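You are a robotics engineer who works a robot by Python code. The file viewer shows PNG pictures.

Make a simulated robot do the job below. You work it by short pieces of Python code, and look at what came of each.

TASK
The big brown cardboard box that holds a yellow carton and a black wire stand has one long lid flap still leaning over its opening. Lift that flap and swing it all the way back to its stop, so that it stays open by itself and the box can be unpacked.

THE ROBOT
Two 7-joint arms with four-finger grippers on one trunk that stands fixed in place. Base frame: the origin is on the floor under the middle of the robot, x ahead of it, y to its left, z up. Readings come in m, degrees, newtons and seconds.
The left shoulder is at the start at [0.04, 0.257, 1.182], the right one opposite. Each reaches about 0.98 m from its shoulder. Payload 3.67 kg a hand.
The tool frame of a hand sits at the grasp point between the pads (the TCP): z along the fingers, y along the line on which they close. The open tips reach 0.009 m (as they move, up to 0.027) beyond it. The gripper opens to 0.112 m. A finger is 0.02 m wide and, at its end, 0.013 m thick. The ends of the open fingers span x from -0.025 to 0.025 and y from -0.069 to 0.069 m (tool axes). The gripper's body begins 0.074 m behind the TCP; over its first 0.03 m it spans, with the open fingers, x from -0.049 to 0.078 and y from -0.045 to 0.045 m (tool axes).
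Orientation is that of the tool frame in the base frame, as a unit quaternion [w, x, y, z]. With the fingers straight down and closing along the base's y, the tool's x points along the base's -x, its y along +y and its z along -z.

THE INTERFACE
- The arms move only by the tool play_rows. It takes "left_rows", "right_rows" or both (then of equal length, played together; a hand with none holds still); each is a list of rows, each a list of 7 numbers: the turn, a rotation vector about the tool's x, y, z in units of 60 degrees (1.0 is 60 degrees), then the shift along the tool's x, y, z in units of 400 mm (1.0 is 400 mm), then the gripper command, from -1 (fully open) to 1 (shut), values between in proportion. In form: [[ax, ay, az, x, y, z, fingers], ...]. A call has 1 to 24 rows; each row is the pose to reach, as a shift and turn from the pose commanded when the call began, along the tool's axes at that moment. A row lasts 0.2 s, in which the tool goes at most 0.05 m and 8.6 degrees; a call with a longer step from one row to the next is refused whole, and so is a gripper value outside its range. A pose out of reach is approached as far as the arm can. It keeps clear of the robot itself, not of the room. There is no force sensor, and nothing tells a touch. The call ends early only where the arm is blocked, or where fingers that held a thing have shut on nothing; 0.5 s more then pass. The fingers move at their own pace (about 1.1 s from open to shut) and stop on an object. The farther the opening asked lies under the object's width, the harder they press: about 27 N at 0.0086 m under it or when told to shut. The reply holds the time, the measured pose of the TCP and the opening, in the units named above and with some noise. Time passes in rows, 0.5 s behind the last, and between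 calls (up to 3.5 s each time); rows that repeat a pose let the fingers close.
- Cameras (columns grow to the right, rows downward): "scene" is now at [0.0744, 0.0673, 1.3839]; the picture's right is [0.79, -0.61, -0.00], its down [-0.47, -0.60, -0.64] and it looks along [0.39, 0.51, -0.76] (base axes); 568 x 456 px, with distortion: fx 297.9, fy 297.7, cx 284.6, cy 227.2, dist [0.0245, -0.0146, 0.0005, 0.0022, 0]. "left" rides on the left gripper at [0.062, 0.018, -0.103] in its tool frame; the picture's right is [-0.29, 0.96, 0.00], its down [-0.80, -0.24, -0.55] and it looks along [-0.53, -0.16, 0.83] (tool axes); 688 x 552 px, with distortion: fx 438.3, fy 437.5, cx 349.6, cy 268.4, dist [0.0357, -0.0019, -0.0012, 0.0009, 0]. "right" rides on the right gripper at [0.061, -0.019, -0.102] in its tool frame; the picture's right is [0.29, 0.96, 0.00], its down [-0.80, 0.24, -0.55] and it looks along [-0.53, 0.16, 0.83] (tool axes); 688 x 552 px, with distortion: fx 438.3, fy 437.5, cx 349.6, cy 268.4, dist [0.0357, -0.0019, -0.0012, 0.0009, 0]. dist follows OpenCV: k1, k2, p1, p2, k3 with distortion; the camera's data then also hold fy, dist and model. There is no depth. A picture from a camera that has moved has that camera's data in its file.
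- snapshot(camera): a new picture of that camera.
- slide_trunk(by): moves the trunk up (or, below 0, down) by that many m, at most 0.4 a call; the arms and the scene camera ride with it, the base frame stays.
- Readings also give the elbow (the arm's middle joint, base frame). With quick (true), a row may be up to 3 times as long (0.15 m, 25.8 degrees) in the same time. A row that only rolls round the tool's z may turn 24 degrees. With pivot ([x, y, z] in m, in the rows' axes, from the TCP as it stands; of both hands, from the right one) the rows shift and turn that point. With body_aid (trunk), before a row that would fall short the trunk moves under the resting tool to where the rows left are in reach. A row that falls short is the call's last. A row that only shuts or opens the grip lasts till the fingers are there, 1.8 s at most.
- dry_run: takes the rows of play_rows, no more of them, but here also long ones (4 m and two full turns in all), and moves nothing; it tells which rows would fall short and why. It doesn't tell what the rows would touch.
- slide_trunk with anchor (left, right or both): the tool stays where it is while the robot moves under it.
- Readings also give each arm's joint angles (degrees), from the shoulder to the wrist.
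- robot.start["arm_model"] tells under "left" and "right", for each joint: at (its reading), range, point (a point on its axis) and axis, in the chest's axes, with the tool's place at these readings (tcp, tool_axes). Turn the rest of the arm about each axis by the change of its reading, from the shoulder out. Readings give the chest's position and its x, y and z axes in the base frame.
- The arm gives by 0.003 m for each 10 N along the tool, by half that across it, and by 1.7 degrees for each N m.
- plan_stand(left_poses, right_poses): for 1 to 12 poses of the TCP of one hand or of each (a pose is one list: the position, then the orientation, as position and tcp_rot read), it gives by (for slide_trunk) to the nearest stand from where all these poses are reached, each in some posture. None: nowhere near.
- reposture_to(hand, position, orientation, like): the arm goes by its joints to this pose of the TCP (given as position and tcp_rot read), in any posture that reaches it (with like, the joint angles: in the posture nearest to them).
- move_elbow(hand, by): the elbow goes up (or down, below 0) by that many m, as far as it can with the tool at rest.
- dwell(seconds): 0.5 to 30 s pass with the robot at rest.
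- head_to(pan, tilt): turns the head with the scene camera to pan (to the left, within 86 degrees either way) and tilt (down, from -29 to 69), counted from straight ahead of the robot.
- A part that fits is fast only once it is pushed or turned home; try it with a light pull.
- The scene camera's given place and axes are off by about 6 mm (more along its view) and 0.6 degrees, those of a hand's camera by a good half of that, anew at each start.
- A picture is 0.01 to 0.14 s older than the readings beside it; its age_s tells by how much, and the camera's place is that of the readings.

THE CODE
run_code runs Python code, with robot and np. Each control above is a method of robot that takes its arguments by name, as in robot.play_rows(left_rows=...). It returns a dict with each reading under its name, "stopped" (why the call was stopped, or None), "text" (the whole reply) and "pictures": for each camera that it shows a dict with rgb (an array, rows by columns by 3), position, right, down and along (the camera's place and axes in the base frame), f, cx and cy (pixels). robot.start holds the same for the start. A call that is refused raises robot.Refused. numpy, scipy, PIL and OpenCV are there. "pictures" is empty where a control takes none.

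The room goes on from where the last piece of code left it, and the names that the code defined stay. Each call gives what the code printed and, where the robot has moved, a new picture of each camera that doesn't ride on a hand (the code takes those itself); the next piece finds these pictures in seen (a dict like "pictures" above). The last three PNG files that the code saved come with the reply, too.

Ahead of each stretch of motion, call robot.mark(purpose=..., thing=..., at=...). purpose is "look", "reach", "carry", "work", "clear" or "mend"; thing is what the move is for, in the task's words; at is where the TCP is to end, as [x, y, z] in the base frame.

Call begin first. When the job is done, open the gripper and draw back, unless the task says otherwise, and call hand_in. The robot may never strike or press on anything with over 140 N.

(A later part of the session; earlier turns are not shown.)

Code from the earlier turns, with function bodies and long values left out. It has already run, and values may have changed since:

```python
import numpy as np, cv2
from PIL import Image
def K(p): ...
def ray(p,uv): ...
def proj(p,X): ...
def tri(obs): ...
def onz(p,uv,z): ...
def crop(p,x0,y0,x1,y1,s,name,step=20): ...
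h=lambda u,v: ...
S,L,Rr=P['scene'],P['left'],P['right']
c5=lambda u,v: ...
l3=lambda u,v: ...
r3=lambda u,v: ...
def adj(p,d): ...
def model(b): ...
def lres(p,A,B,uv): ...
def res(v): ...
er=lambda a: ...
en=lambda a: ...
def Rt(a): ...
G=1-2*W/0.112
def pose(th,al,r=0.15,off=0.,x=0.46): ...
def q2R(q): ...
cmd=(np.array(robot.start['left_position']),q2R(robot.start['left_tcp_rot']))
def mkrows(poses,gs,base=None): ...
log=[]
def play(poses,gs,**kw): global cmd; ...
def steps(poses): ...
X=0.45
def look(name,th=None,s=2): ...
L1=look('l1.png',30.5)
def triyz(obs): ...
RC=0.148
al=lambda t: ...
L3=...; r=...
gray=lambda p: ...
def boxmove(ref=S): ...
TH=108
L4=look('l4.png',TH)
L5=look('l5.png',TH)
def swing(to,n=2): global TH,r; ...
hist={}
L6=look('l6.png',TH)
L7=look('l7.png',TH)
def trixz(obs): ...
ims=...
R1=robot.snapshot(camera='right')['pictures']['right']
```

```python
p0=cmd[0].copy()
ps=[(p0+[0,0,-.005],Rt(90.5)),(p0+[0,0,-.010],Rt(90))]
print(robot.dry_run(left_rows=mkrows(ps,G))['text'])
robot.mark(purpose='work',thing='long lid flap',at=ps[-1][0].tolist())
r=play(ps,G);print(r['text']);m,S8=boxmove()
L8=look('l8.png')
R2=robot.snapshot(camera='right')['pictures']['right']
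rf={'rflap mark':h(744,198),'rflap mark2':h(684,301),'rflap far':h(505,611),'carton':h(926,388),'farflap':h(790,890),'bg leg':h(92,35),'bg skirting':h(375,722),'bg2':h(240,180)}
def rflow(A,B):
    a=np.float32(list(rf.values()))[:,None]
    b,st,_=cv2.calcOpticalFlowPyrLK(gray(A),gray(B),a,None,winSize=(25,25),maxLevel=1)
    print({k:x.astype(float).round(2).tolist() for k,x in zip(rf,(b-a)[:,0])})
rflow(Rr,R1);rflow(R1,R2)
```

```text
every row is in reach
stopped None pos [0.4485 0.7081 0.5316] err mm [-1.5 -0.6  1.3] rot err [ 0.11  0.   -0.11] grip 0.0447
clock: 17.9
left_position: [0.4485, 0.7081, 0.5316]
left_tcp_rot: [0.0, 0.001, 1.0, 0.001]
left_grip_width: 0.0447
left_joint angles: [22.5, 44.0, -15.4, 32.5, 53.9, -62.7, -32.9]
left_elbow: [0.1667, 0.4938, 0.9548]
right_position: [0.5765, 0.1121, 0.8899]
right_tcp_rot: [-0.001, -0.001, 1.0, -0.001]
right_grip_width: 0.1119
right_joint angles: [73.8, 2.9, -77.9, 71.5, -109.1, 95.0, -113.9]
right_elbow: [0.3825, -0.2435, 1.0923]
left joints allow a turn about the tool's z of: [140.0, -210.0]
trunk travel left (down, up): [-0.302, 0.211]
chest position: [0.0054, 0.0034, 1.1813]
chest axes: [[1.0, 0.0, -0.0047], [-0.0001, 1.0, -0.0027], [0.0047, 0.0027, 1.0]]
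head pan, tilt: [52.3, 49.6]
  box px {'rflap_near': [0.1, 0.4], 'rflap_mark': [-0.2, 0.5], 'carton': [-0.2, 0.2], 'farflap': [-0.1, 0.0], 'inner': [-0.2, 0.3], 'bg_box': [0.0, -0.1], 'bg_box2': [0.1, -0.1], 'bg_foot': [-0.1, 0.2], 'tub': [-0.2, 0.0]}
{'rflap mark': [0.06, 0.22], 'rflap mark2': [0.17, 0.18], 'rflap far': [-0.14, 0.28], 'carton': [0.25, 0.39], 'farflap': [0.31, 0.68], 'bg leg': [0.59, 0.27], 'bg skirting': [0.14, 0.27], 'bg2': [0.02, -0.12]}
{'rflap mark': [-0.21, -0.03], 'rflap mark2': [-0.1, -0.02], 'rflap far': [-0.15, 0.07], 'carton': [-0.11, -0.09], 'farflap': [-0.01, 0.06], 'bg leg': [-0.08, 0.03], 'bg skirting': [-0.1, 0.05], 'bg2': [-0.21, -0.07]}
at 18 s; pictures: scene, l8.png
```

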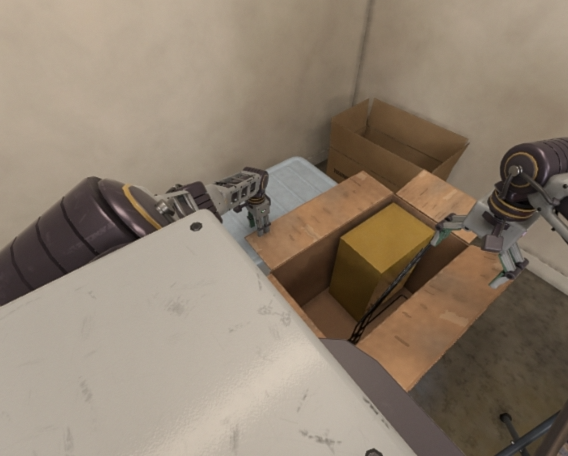

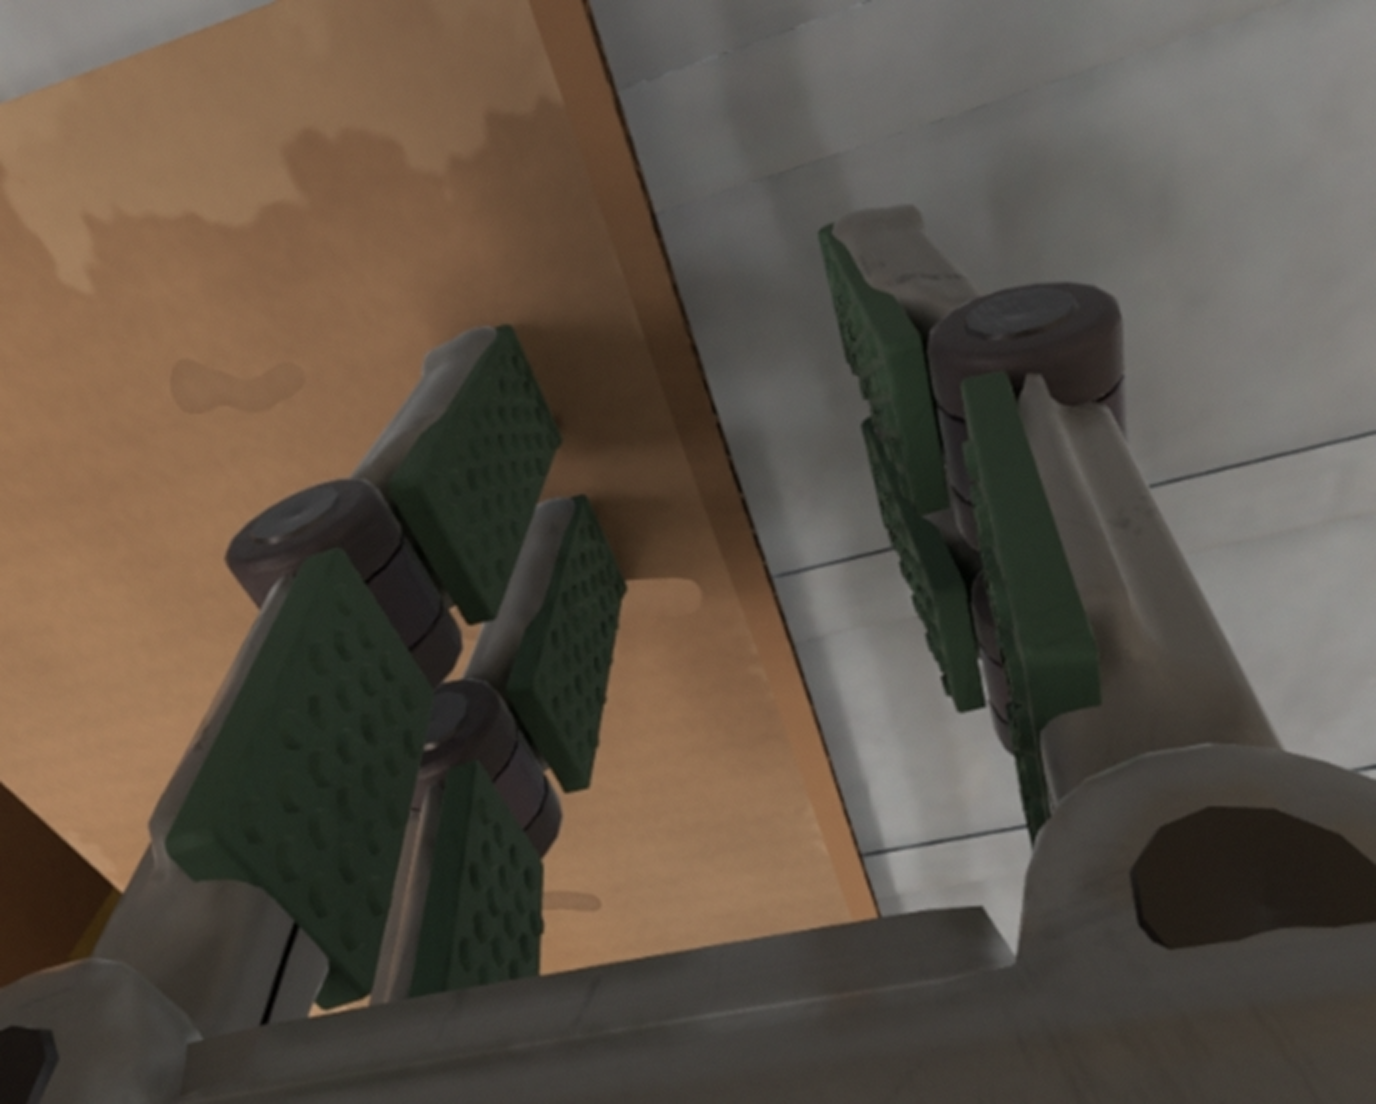

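```python
g=trixz([(L8,h(778,576)),(L8,h(1153,486)),(L7,h(760,549)),(L7,h(1140,460)),(L6,h(736,467)),(L6,h(1130,366)),(L5,h(840,350)),(L3,h(835,320))]);print(g)
g2=trixz([(L8,h(866,855)),(L7,h(848,823)),(L6,h(826,719)),(L5,h(893,590))]);print(g2)
if max(g[0][1],g2[0][1])<.486:
    p0=cmd[0].copy()
    ps=[(p0+[0,0,-.005],Rt(89.5)),(p0+[0,-.0005,-.010],Rt(89))]
    print(robot.dry_run(left_rows=mkrows(ps,G))['text'])
    robot.mark(purpose='work',thing='long lid flap',at=ps[-1][0].tolist())
    r=play(ps,G);print(r['text']);m,S9=boxmove()
    L9=look('l9.png')
    R3=robot.snapshot(camera='right')['pictures']['right'];rflow(R2,R3)
```

```text
(array([0.4997, 0.4796]), array([-0.0003, -0.0002,  0.0004,  0.0005, -0.0002, -0.0003,  0.0003,
       -0.0001]))
(array([0.5957, 0.4815]), array([-0.0003,  0.0004, -0.0001, -0.    ]))
every row is in reach
stopped None pos [0.4496 0.7076 0.5218] err mm [-0.4 -0.6  1.5] rot err [ 0.03 -0.11 -0.12] grip 0.0447
clock: 19.5
left_position: [0.4496, 0.7076, 0.5218]
left_tcp_rot: [0.001, 0.001, 1.0, 0.009]
left_grip_width: 0.0447
left_joint angles: [23.7, 42.9, -16.0, 30.1, 52.8, -60.9, -33.2]
left_elbow: [0.1734, 0.4897, 0.955]
right_position: [0.5762, 0.1122, 0.8901]
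right_tcp_rot: [-0.001, -0.001, 1.0, -0.001]
right_grip_width: 0.1119
right_joint angles: [73.8, 2.9, -77.9, 71.5, -109.1, 95.0, -113.9]
right_elbow: [0.3817, -0.2413, 1.0925]
left joints allow a turn about the tool's z of: [140.0, -210.0]
trunk travel left (down, up): [-0.302, 0.211]
chest position: [0.0051, 0.0034, 1.1813]
chest axes: [[1.0, 0.0, -0.0045], [0.0, 1.0, -0.0027], [0.0045, 0.0027, 1.0]]
head pan, tilt: [52.3, 49.6]
  box px {'rflap_near': [0.2, 0.3], 'rflap_mark': [-0.2, 0.4], 'carton': [-0.1, 0.1], 'farflap': [-0.1, 0.0], 'inner': [-0.2, 0.2], 'bg_box': [0.1, -0.2], 'bg_box2': [0.0, 0.1], 'bg_foot': [-0.1, 0.1], 'tub': [-0.1, 0.0]}
{'rflap mark': [-1.3, -0.18], 'rflap mark2': [-0.71, -0.16], 'rflap far': [-1.32, 0.11], 'carton': [-0.79, -0.61], 'farflap': [-0.3, 0.1], 'bg leg': [-0.09, -0.21], 'bg skirting': [-0.46, -0.83], 'bg2': [-0.25, -0.26]}
at 20 s; pictures: scene, l9.png
```

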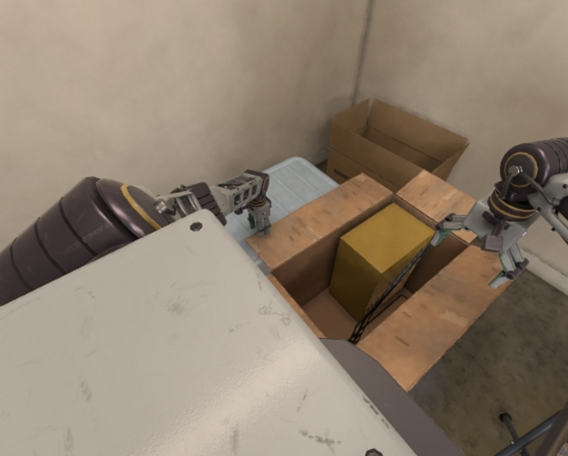

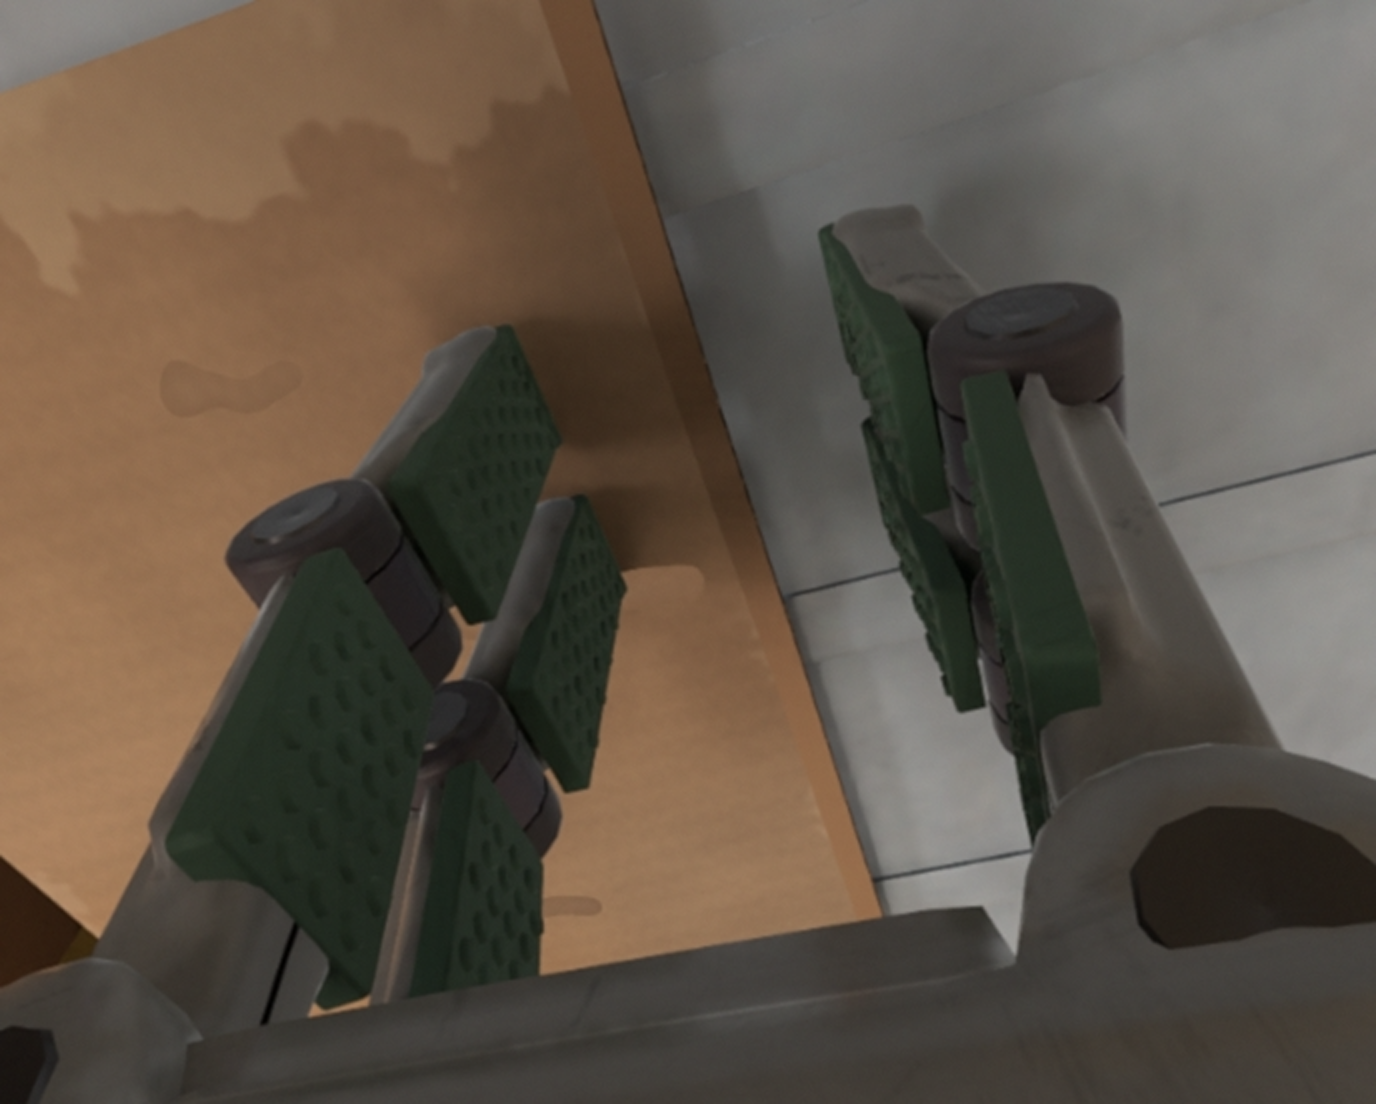

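```python
p0=cmd[0].copy()
offs=[(0,0,.008),(0,-.001,.02),(0,-.003,.036),(0,-.007,.056),(-.003,-.014,.082),(-.01,-.025,.112),(-.022,-.04,.142),(-.037,-.056,.17),(-.051,-.07,.191),(-.06,-.078,.202)]
ps=[(p0+np.array(o),Rt(89+(i+1)/len(offs))) for i,o in enumerate(offs)]
gs=[G,G,G,G,0,-.3,-.6,-1,-1,-1]
print(steps(ps))
robot.mark(purpose='clear',thing='long lid flap',at=ps[-1][0].tolist())
r=play(ps,gs);m,S10=boxmove()
HY,HZ,FL=.535,.499,.177
L10=look('l10.png',180)
ims=[cv2.resize(p['rgb'][150:300,220:440],None,fx=3,fy=3,interpolation=cv2.INTER_CUBIC) for p in (hist[160][0],hist[170][0],S9,S10)]
Image.fromarray(np.vstack([np.hstack(ims[:2]),np.hstack(ims[2:])])).save('cmp.png')
```

```text
[(0.008, 0.1), (0.012, 0.1), (0.016, 0.1), (0.02, 0.1), (0.027, 0.1), (0.033, 0.1), (0.036, 0.1), (0.036, 0.1), (0.029, 0.1), (0.016, 0.1)]
stopped None pos [0.3894 0.6294 0.7226] err mm [-0.6 -0.8  0.3] rot err [ 0.11  0.   -0.11] grip 0.1121
  box px {'rflap_near': [0.2, 0.3], 'rflap_mark': [-0.1, 0.2], 'carton': [-0.1, 0.1], 'farflap': [0.1, -0.0], 'inner': [-0.1, 0.0], 'bg_box': [0.0, -0.1], 'bg_box2': [0.1, 0.0], 'bg_foot': [-0.1, 0.0], 'tub': [-0.0, -0.1]}
at 23 s; pictures: scene, l10.png, cmp.png
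```

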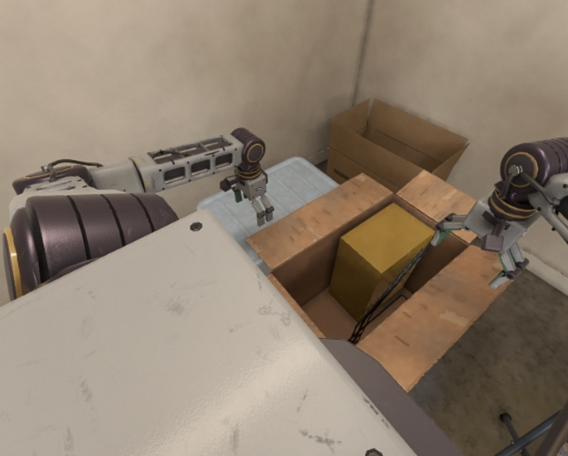

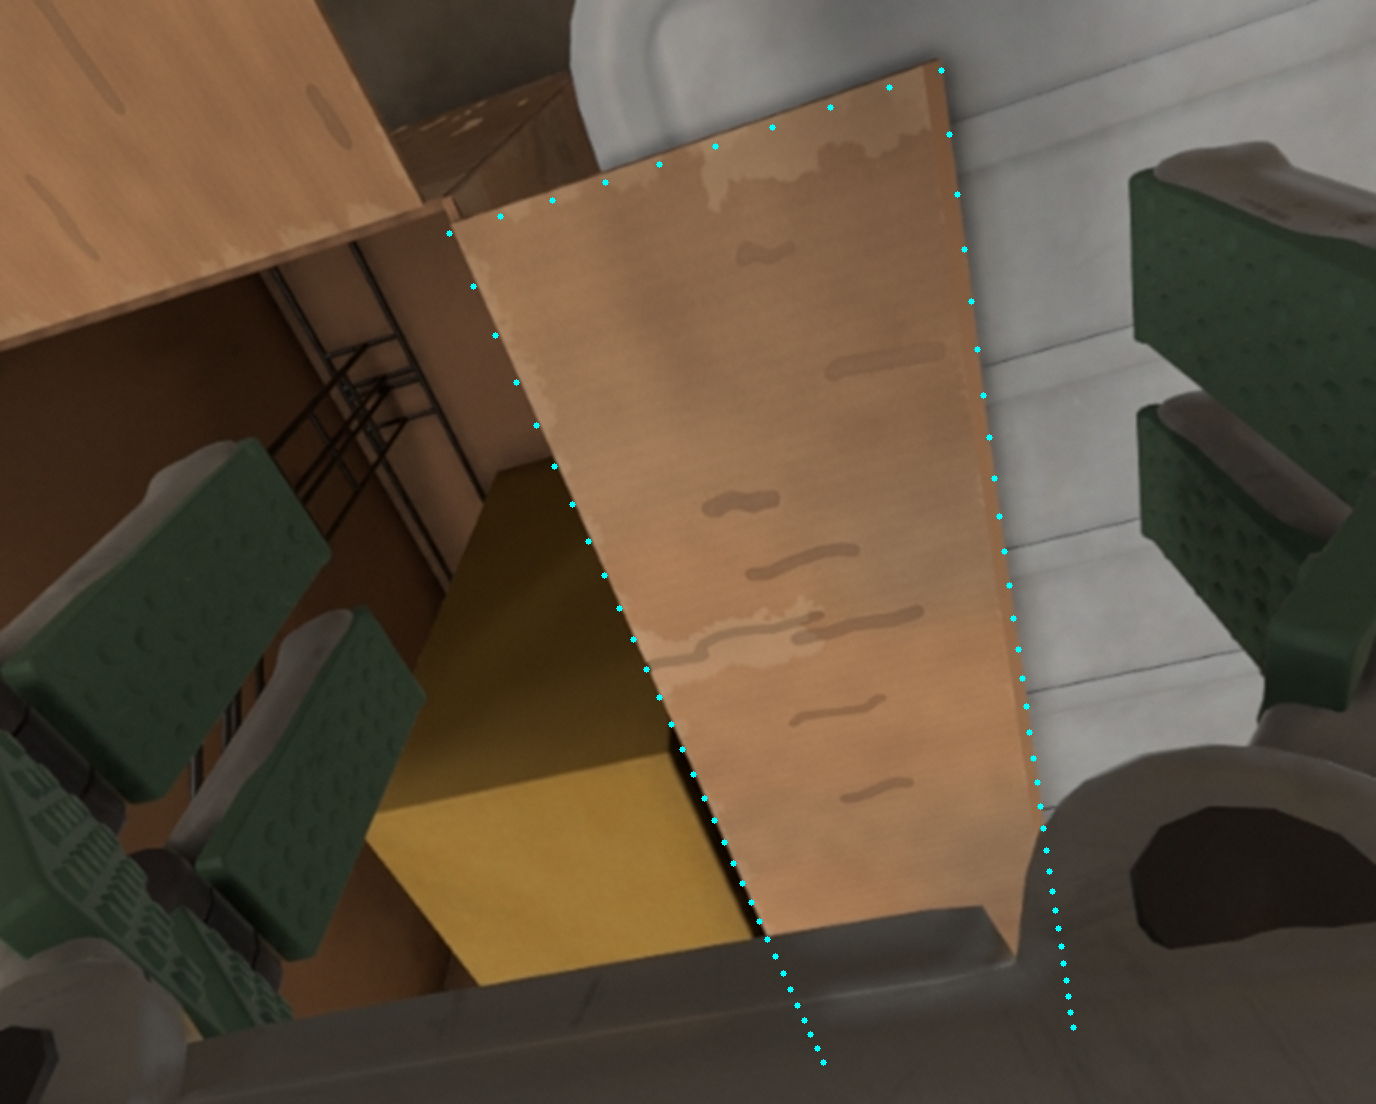

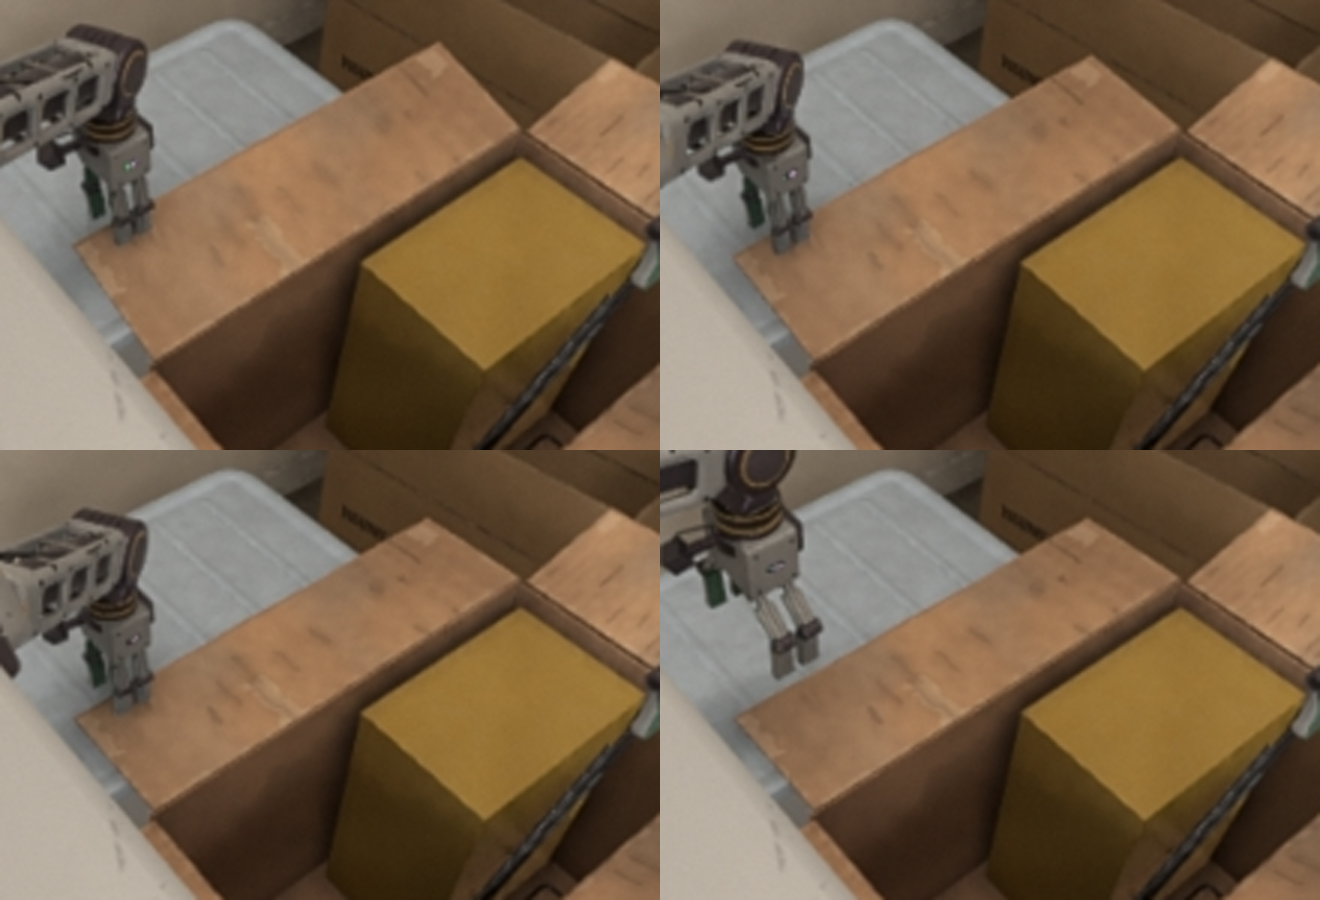

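```python
print('flap mark end',tri([(L9,h(160,388)),(L10,h(735,257))]),tri([(L9,h(300,378)),(L10,h(797,246))]),tri([(L9,h(704,580)),(L10,h(946,351))]),tri([(L9,h(601,906)),(L10,h(859,550))]))
print('rib line',trixz([(L9,h(790,596)),(L9,h(1163,504)),(L10,h(988,365)),(L10,h(1130,326))]),trixz([(L9,h(877,880)),(L10,h(1008,549))]))
a=np.float32([(250,238),(361,175),(335,200),(304,224),(392,194),(275,268)])[:,None]
for A,B in((hist[170][0],S8),(S8,S9),(S9,S10)):
    b,st,_=cv2.calcOpticalFlowPyrLK(gray(A),gray(B),a,None,winSize=(11,11),maxLevel=1);print((b-a)[:,0].astype(float).round(2).tolist())
def enh(p,x0,y0,x1,y1,s,name):
    q=dict(p);g=cv2.cvtColor(p['rgb'],cv2.COLOR_RGB2GRAY).astype(float);g=np.clip((g-90)*2.6,0,255).astype(np.uint8);q['rgb']=np.dstack([g]*3);crop(q,x0,y0,x1,y1,s,name)
enh(L1,440,0,688,330,4,'e1.png');enh(L10,240,0,520,150,5,'e10.png');enh(L,440,0,688,400,3,'e0.png')
```

```text
flap mark end (array([0.4211, 0.6316, 0.4985]), [0.0011, 0.0011]) (array([0.424 , 0.6542, 0.5011]), [0.0002, 0.0002]) (array([0.4815, 0.7004, 0.4967]), [0.0007, 0.0007]) (array([0.5643, 0.6498, 0.4987]), [0.0002, 0.0002])
rib line (array([0.5003, 0.4821]), array([-0.0001,  0.0001,  0.    , -0.    ])) (array([0.5934, 0.4859]), array([0., 0.]))
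[[0.02, 2.88], [-0.42, 1.98], [-0.66, 1.92], [0.2, 1.18], [-0.11, 0.04], [0.23, -0.09]]
[[0.47, 2.46], [-0.46, 2.13], [0.78, 2.86], [0.49, 1.62], [-0.25, 0.11], [0.01, -0.24]]
[[9.34, -19.54], [0.04, 0.03], [0.01, 0.18], [-0.08, -0.19], [0.03, 0.08], [0.15, -0.02]]
at 23 s; pictures: e1.png, e10.png, e0.png
```

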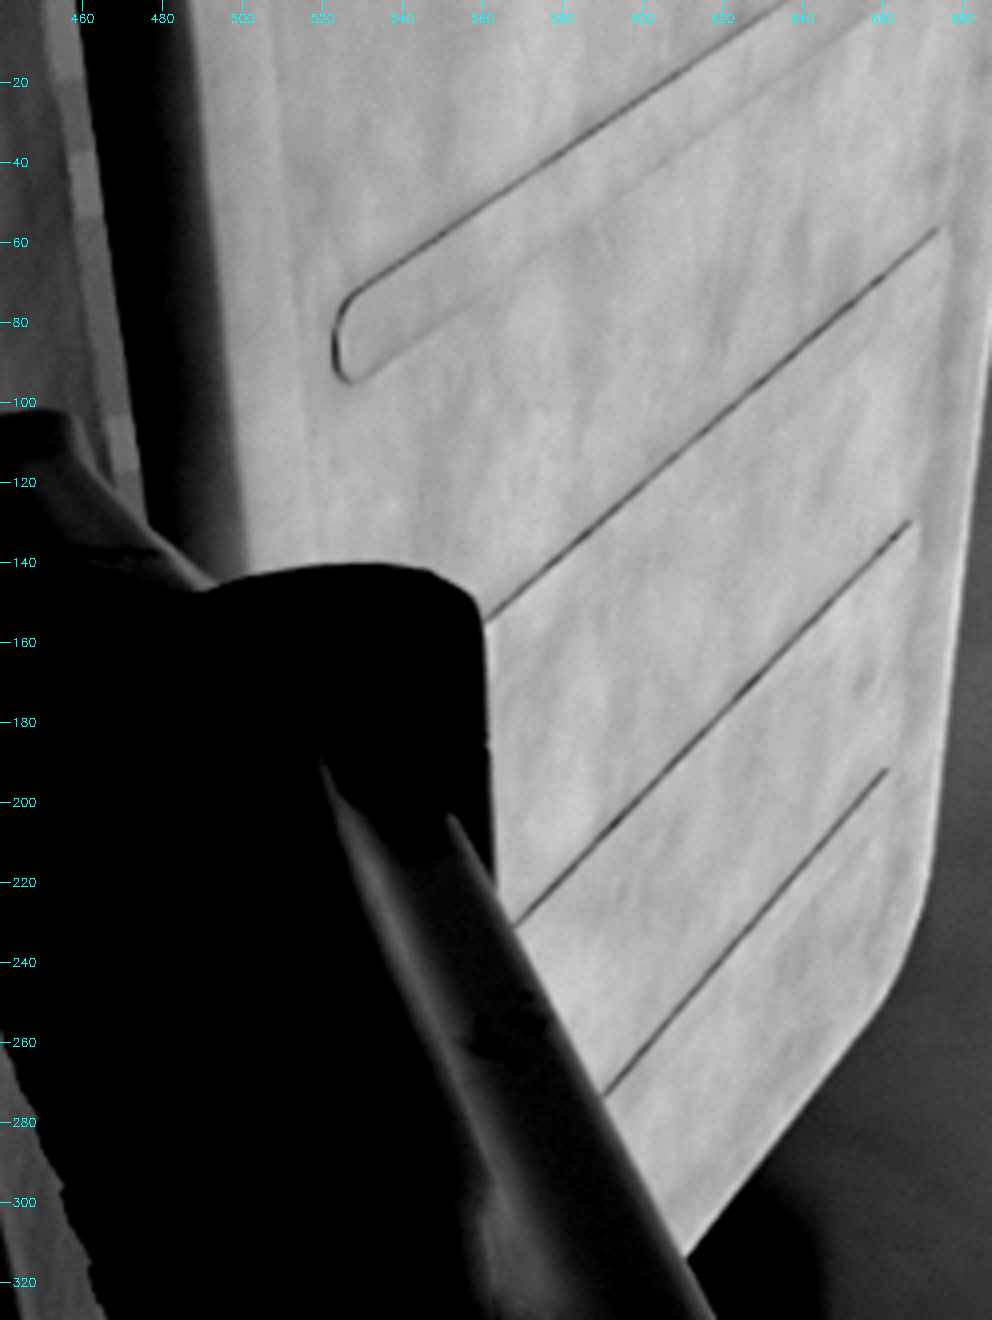

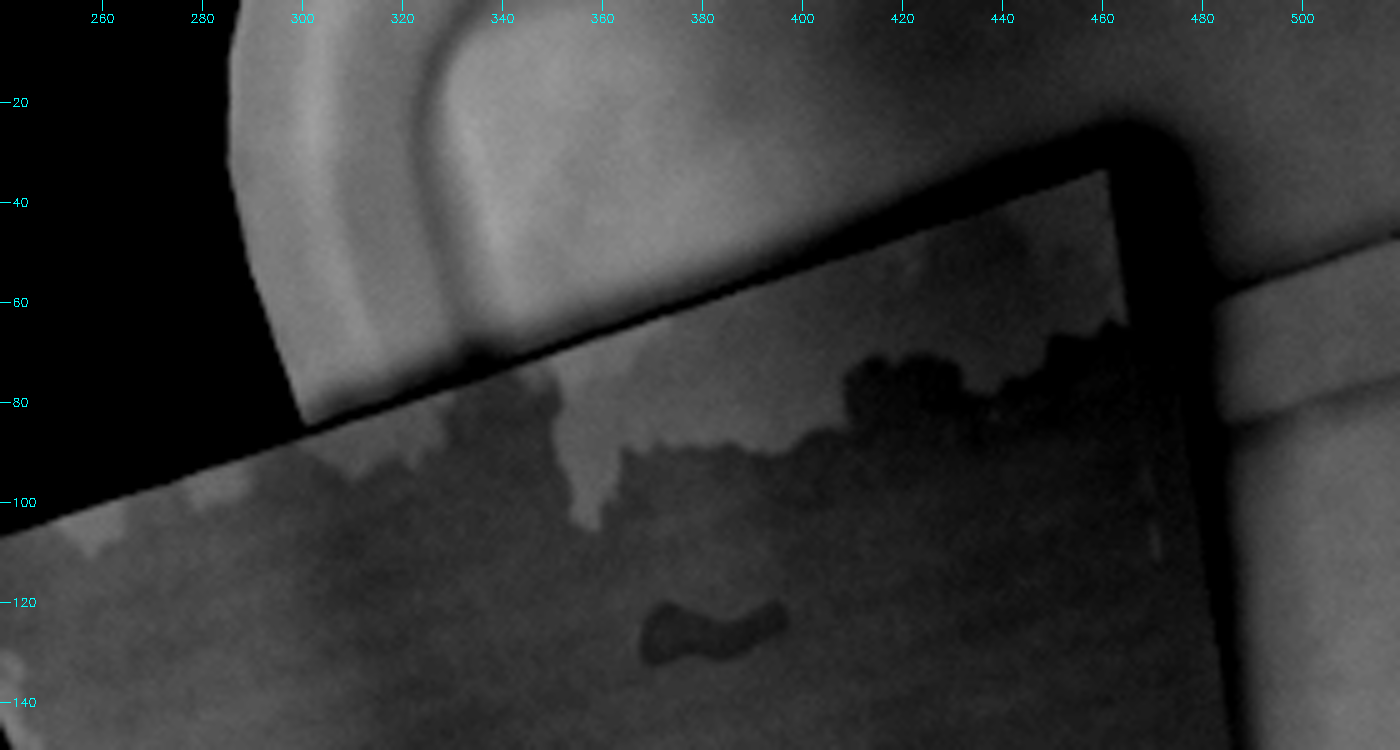

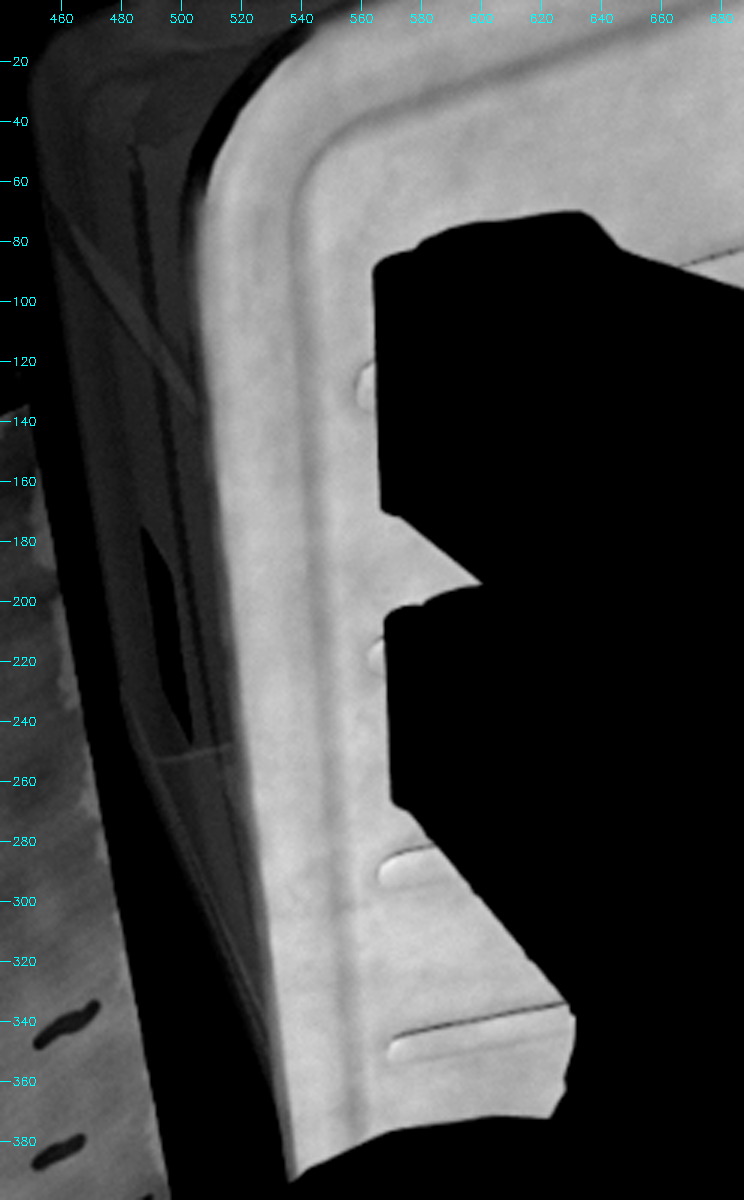

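```python
p0=cmd[0].copy();p2=np.array([.45,.706,.529]);p1=np.array([.45,.706,.63])
N=8;ps=[];gs=[]
for i in range(1,N+1):
    t=i/N;s=.35*t+.65*(3*t*t-2*t**3)
    ps.append(((1-s)**2*p0+2*s*(1-s)*p1+s*s*p2,Rt(90)));gs.append(-1+(G+1)*min(1,i/3))
for z in (.522,.517,.5125):ps.append((np.array([.45,.706,z]),Rt(90)));gs.append(G)
print(steps(ps));d=robot.dry_run(left_rows=mkrows(ps,gs))['text'];print(d)
if 'every row' in d:
    robot.mark(purpose='work',thing='long lid flap',at=ps[-1][0].tolist())
    r=play(ps,gs);print(r['text']);m,S11=boxmove()
    L11=look('l11.png')
    b,st,_=cv2.calcOpticalFlowPyrLK(gray(S9),gray(S11),a,None,winSize=(11,11),maxLevel=1);print((b-a)[:,0].astype(float).round(2).tolist())
```

```text
[(0.019, 0.0), (0.03, 0.0), (0.035, 0.0), (0.036, 0.0), (0.034, 0.0), (0.03, 0.0), (0.024, 0.0), (0.014, 0.0), (0.007, 0.0), (0.005, 0.0), (0.005, 0.0)]
every row is in reach
stopped None pos [0.4513 0.7063 0.5176] err mm [1.3 0.3 5.1] rot err [-0.69  0.   -0.11] grip 0.0454
clock: 25.2
left_position: [0.4513, 0.7063, 0.5176]
left_tcp_rot: [0.0, 0.001, 1.0, -0.006]
left_grip_width: 0.0454
left_joint angles: [29.2, 40.8, -15.5, 21.3, 52.3, -60.2, -38.6]
left_elbow: [0.2, 0.4785, 0.9615]
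right_position: [0.5758, 0.1119, 0.8901]
right_tcp_rot: [-0.001, -0.001, 1.0, -0.001]
right_grip_width: 0.1119
right_joint angles: [73.8, 2.7, -78.0, 71.3, -109.1, 95.0, -114.0]
right_elbow: [0.3783, -0.242, 1.0881]
left joints allow a turn about the tool's z of: [130.0, -210.0]
trunk travel left (down, up): [-0.302, 0.211]
chest position: [0.0034, 0.0012, 1.1813]
chest axes: [[1.0, 0.0002, -0.0037], [-0.0002, 1.0, -0.0014], [0.0037, 0.0014, 1.0]]
head pan, tilt: [52.3, 49.6]
  box px {'rflap_near': [-0.0, -0.2], 'rflap_mark': [-0.2, -0.1], 'carton': [-0.1, -0.2], 'farflap': [-0.1, -0.1], 'inner': [0.0, -0.2], 'bg_box': [0.1, 0.1], 'bg_box2': [-0.1, 0.1], 'bg_foot': [0.1, -0.2], 'tub': [0.0, -0.1]}
[[0.42, 0.12], [-0.12, 0.5], [0.2, 0.84], [0.04, 0.22], [-0.17, 0.06], [0.01, -0.21]]
at 25 s; pictures: scene, l11.png
```

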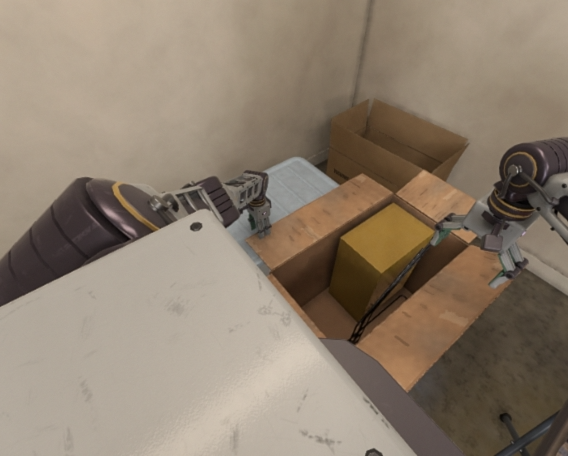

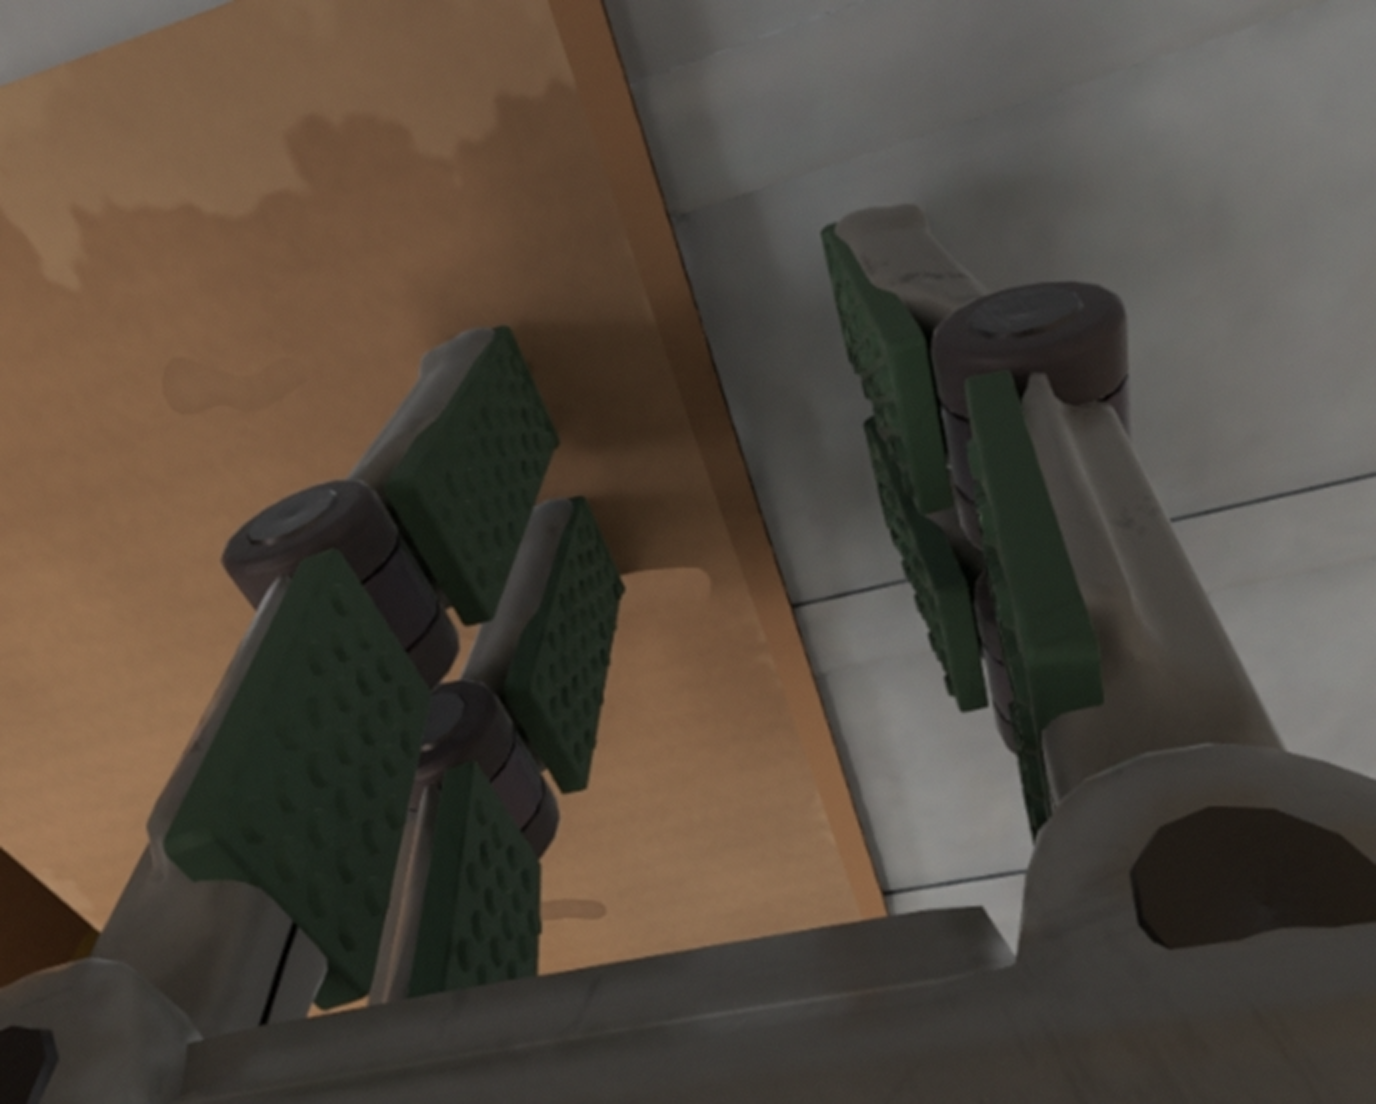

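```python
p0=cmd[0].copy()
offs=[(0,0,.012),(0,-.002,.035),(-.003,-.009,.068),(-.01,-.021,.106),(-.022,-.038,.143),(-.037,-.056,.174),(-.051,-.07,.197),(-.06,-.078,.21)]
ps=[(p0+np.array(o),Rt(90)) for o in offs]
gs=[G,G,-.1,-.4,-.7,-1,-1,-1]
robot.mark(purpose='clear',thing='long lid flap',at=ps[-1][0].tolist())
r=play(ps,gs);m,S12=boxmove()
L12=look('l12.png',182)
b,st,_=cv2.calcOpticalFlowPyrLK(gray(S10),gray(S12),a,None,winSize=(11,11),maxLevel=1);print((b-a)[:,0].astype(float).round(2).tolist())
ims=[cv2.resize(p['rgb'][80:410,190:530],None,fx=2,fy=2,interpolation=cv2.INTER_CUBIC) for p in (S,S12)]
Image.fromarray(np.hstack(ims)).save('cmp.png')
```

```text
stopped None pos [0.3889 0.6244 0.7234] err mm [-1.1 -3.6  0.9] rot err [-0.11 -0.23 -0.11] grip 0.1119
  box px {'rflap_near': [0.1, 0.2], 'rflap_mark': [0.0, 0.3], 'carton': [-0.1, 0.1], 'farflap': [-0.1, 0.0], 'inner': [-0.0, 0.1], 'bg_box': [0.1, -0.1], 'bg_box2': [0.0, 0.0], 'bg_foot': [-0.1, 0.0], 'tub': [-0.0, -0.0]}
[[0.23, 0.27], [-0.01, 0.32], [0.2, 0.65], [0.07, 0.26], [-0.2, -0.11], [-0.04, -0.09]]
at 27 s; pictures: scene, l12.png, cmp.png
```

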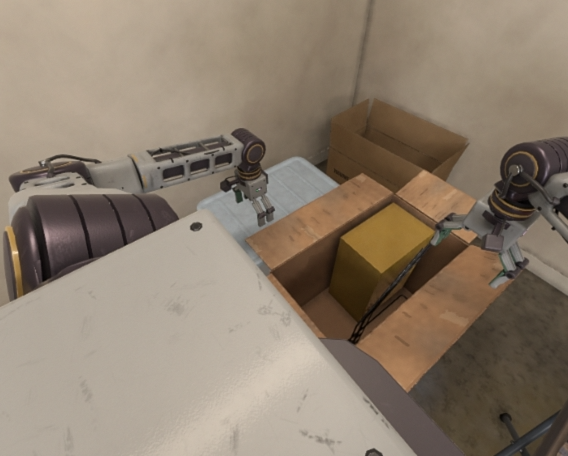

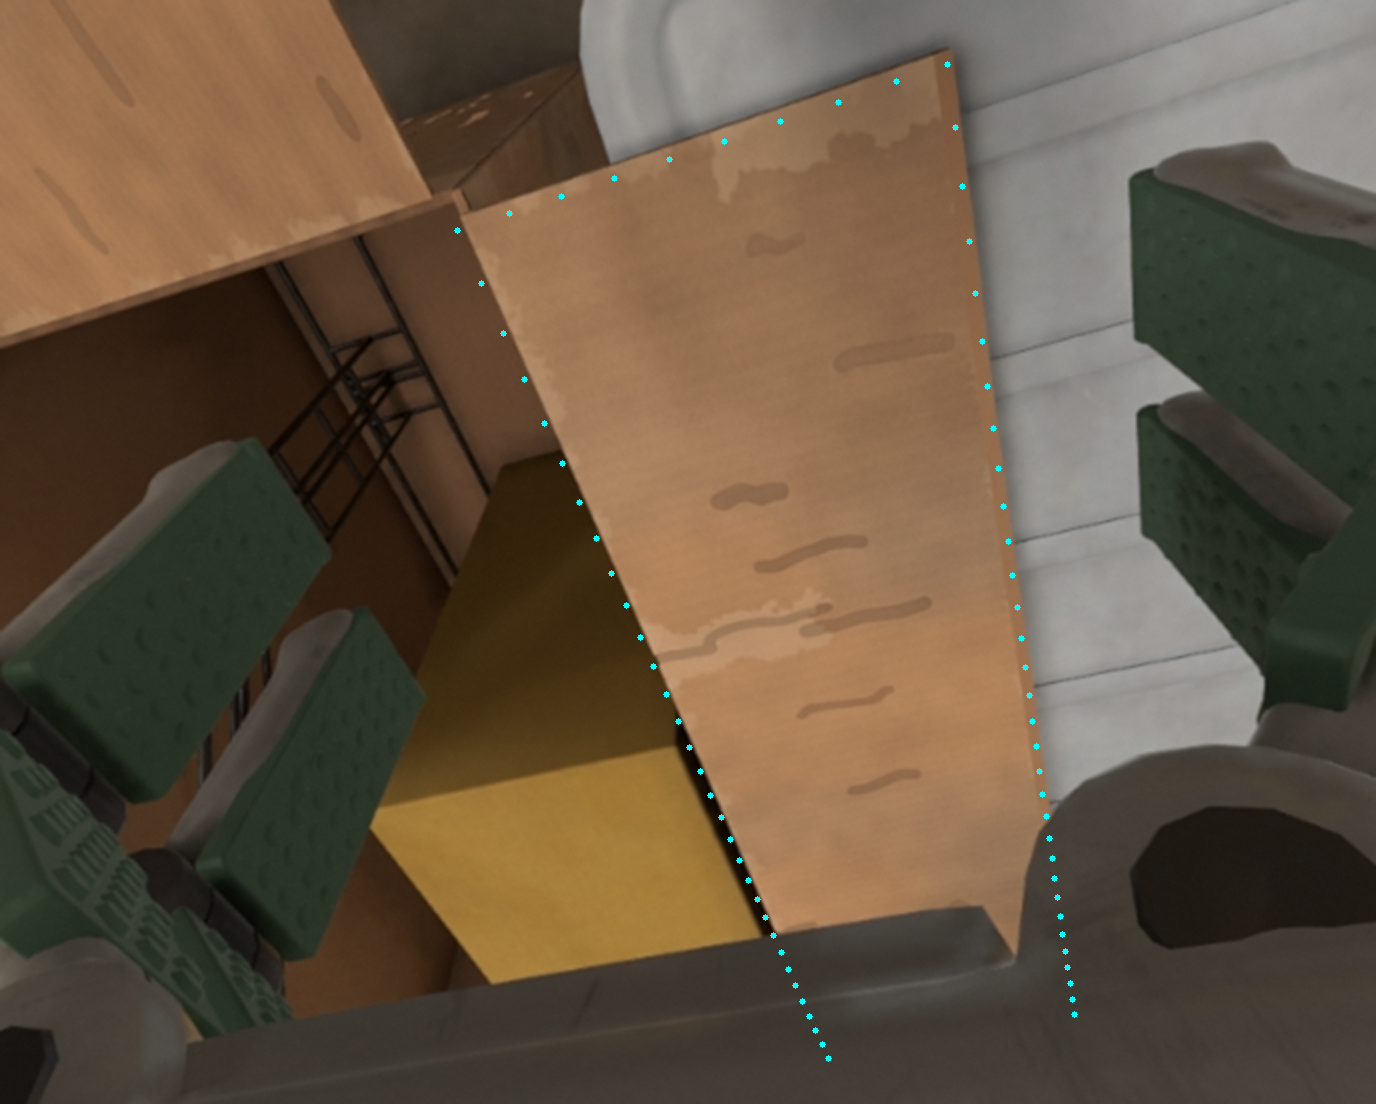

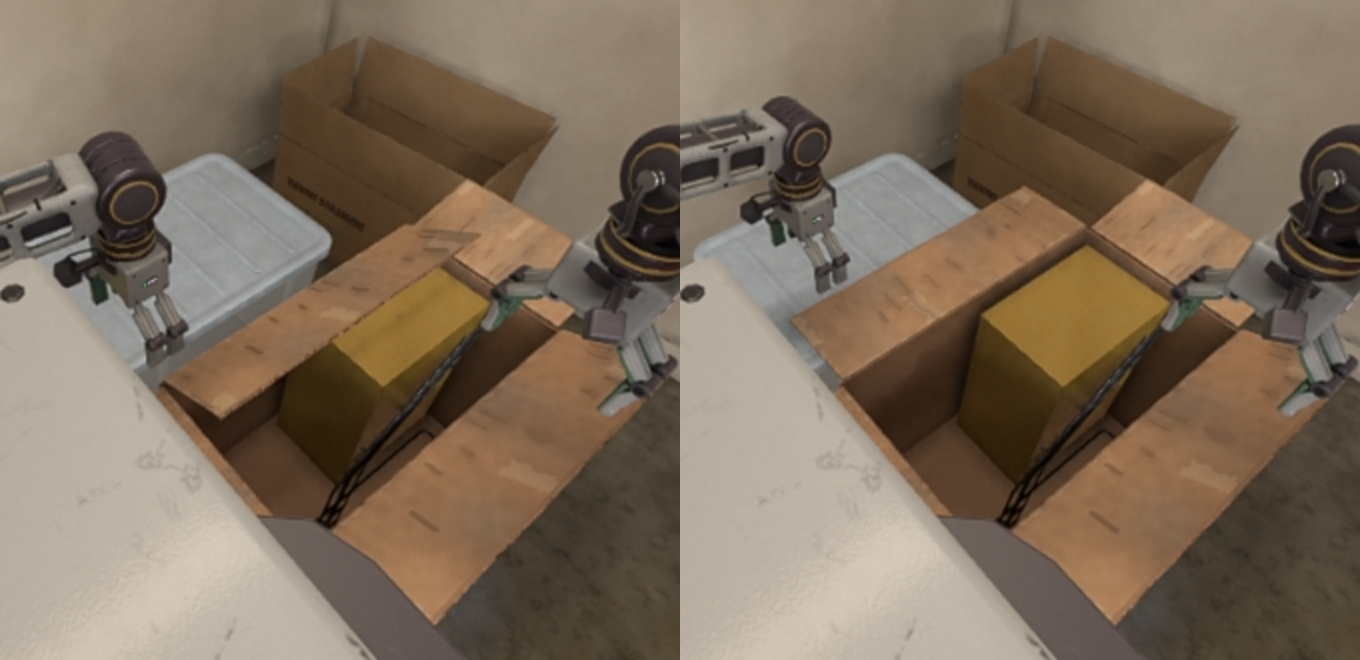

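Request:
hand_in()

```text
Handed in.
```

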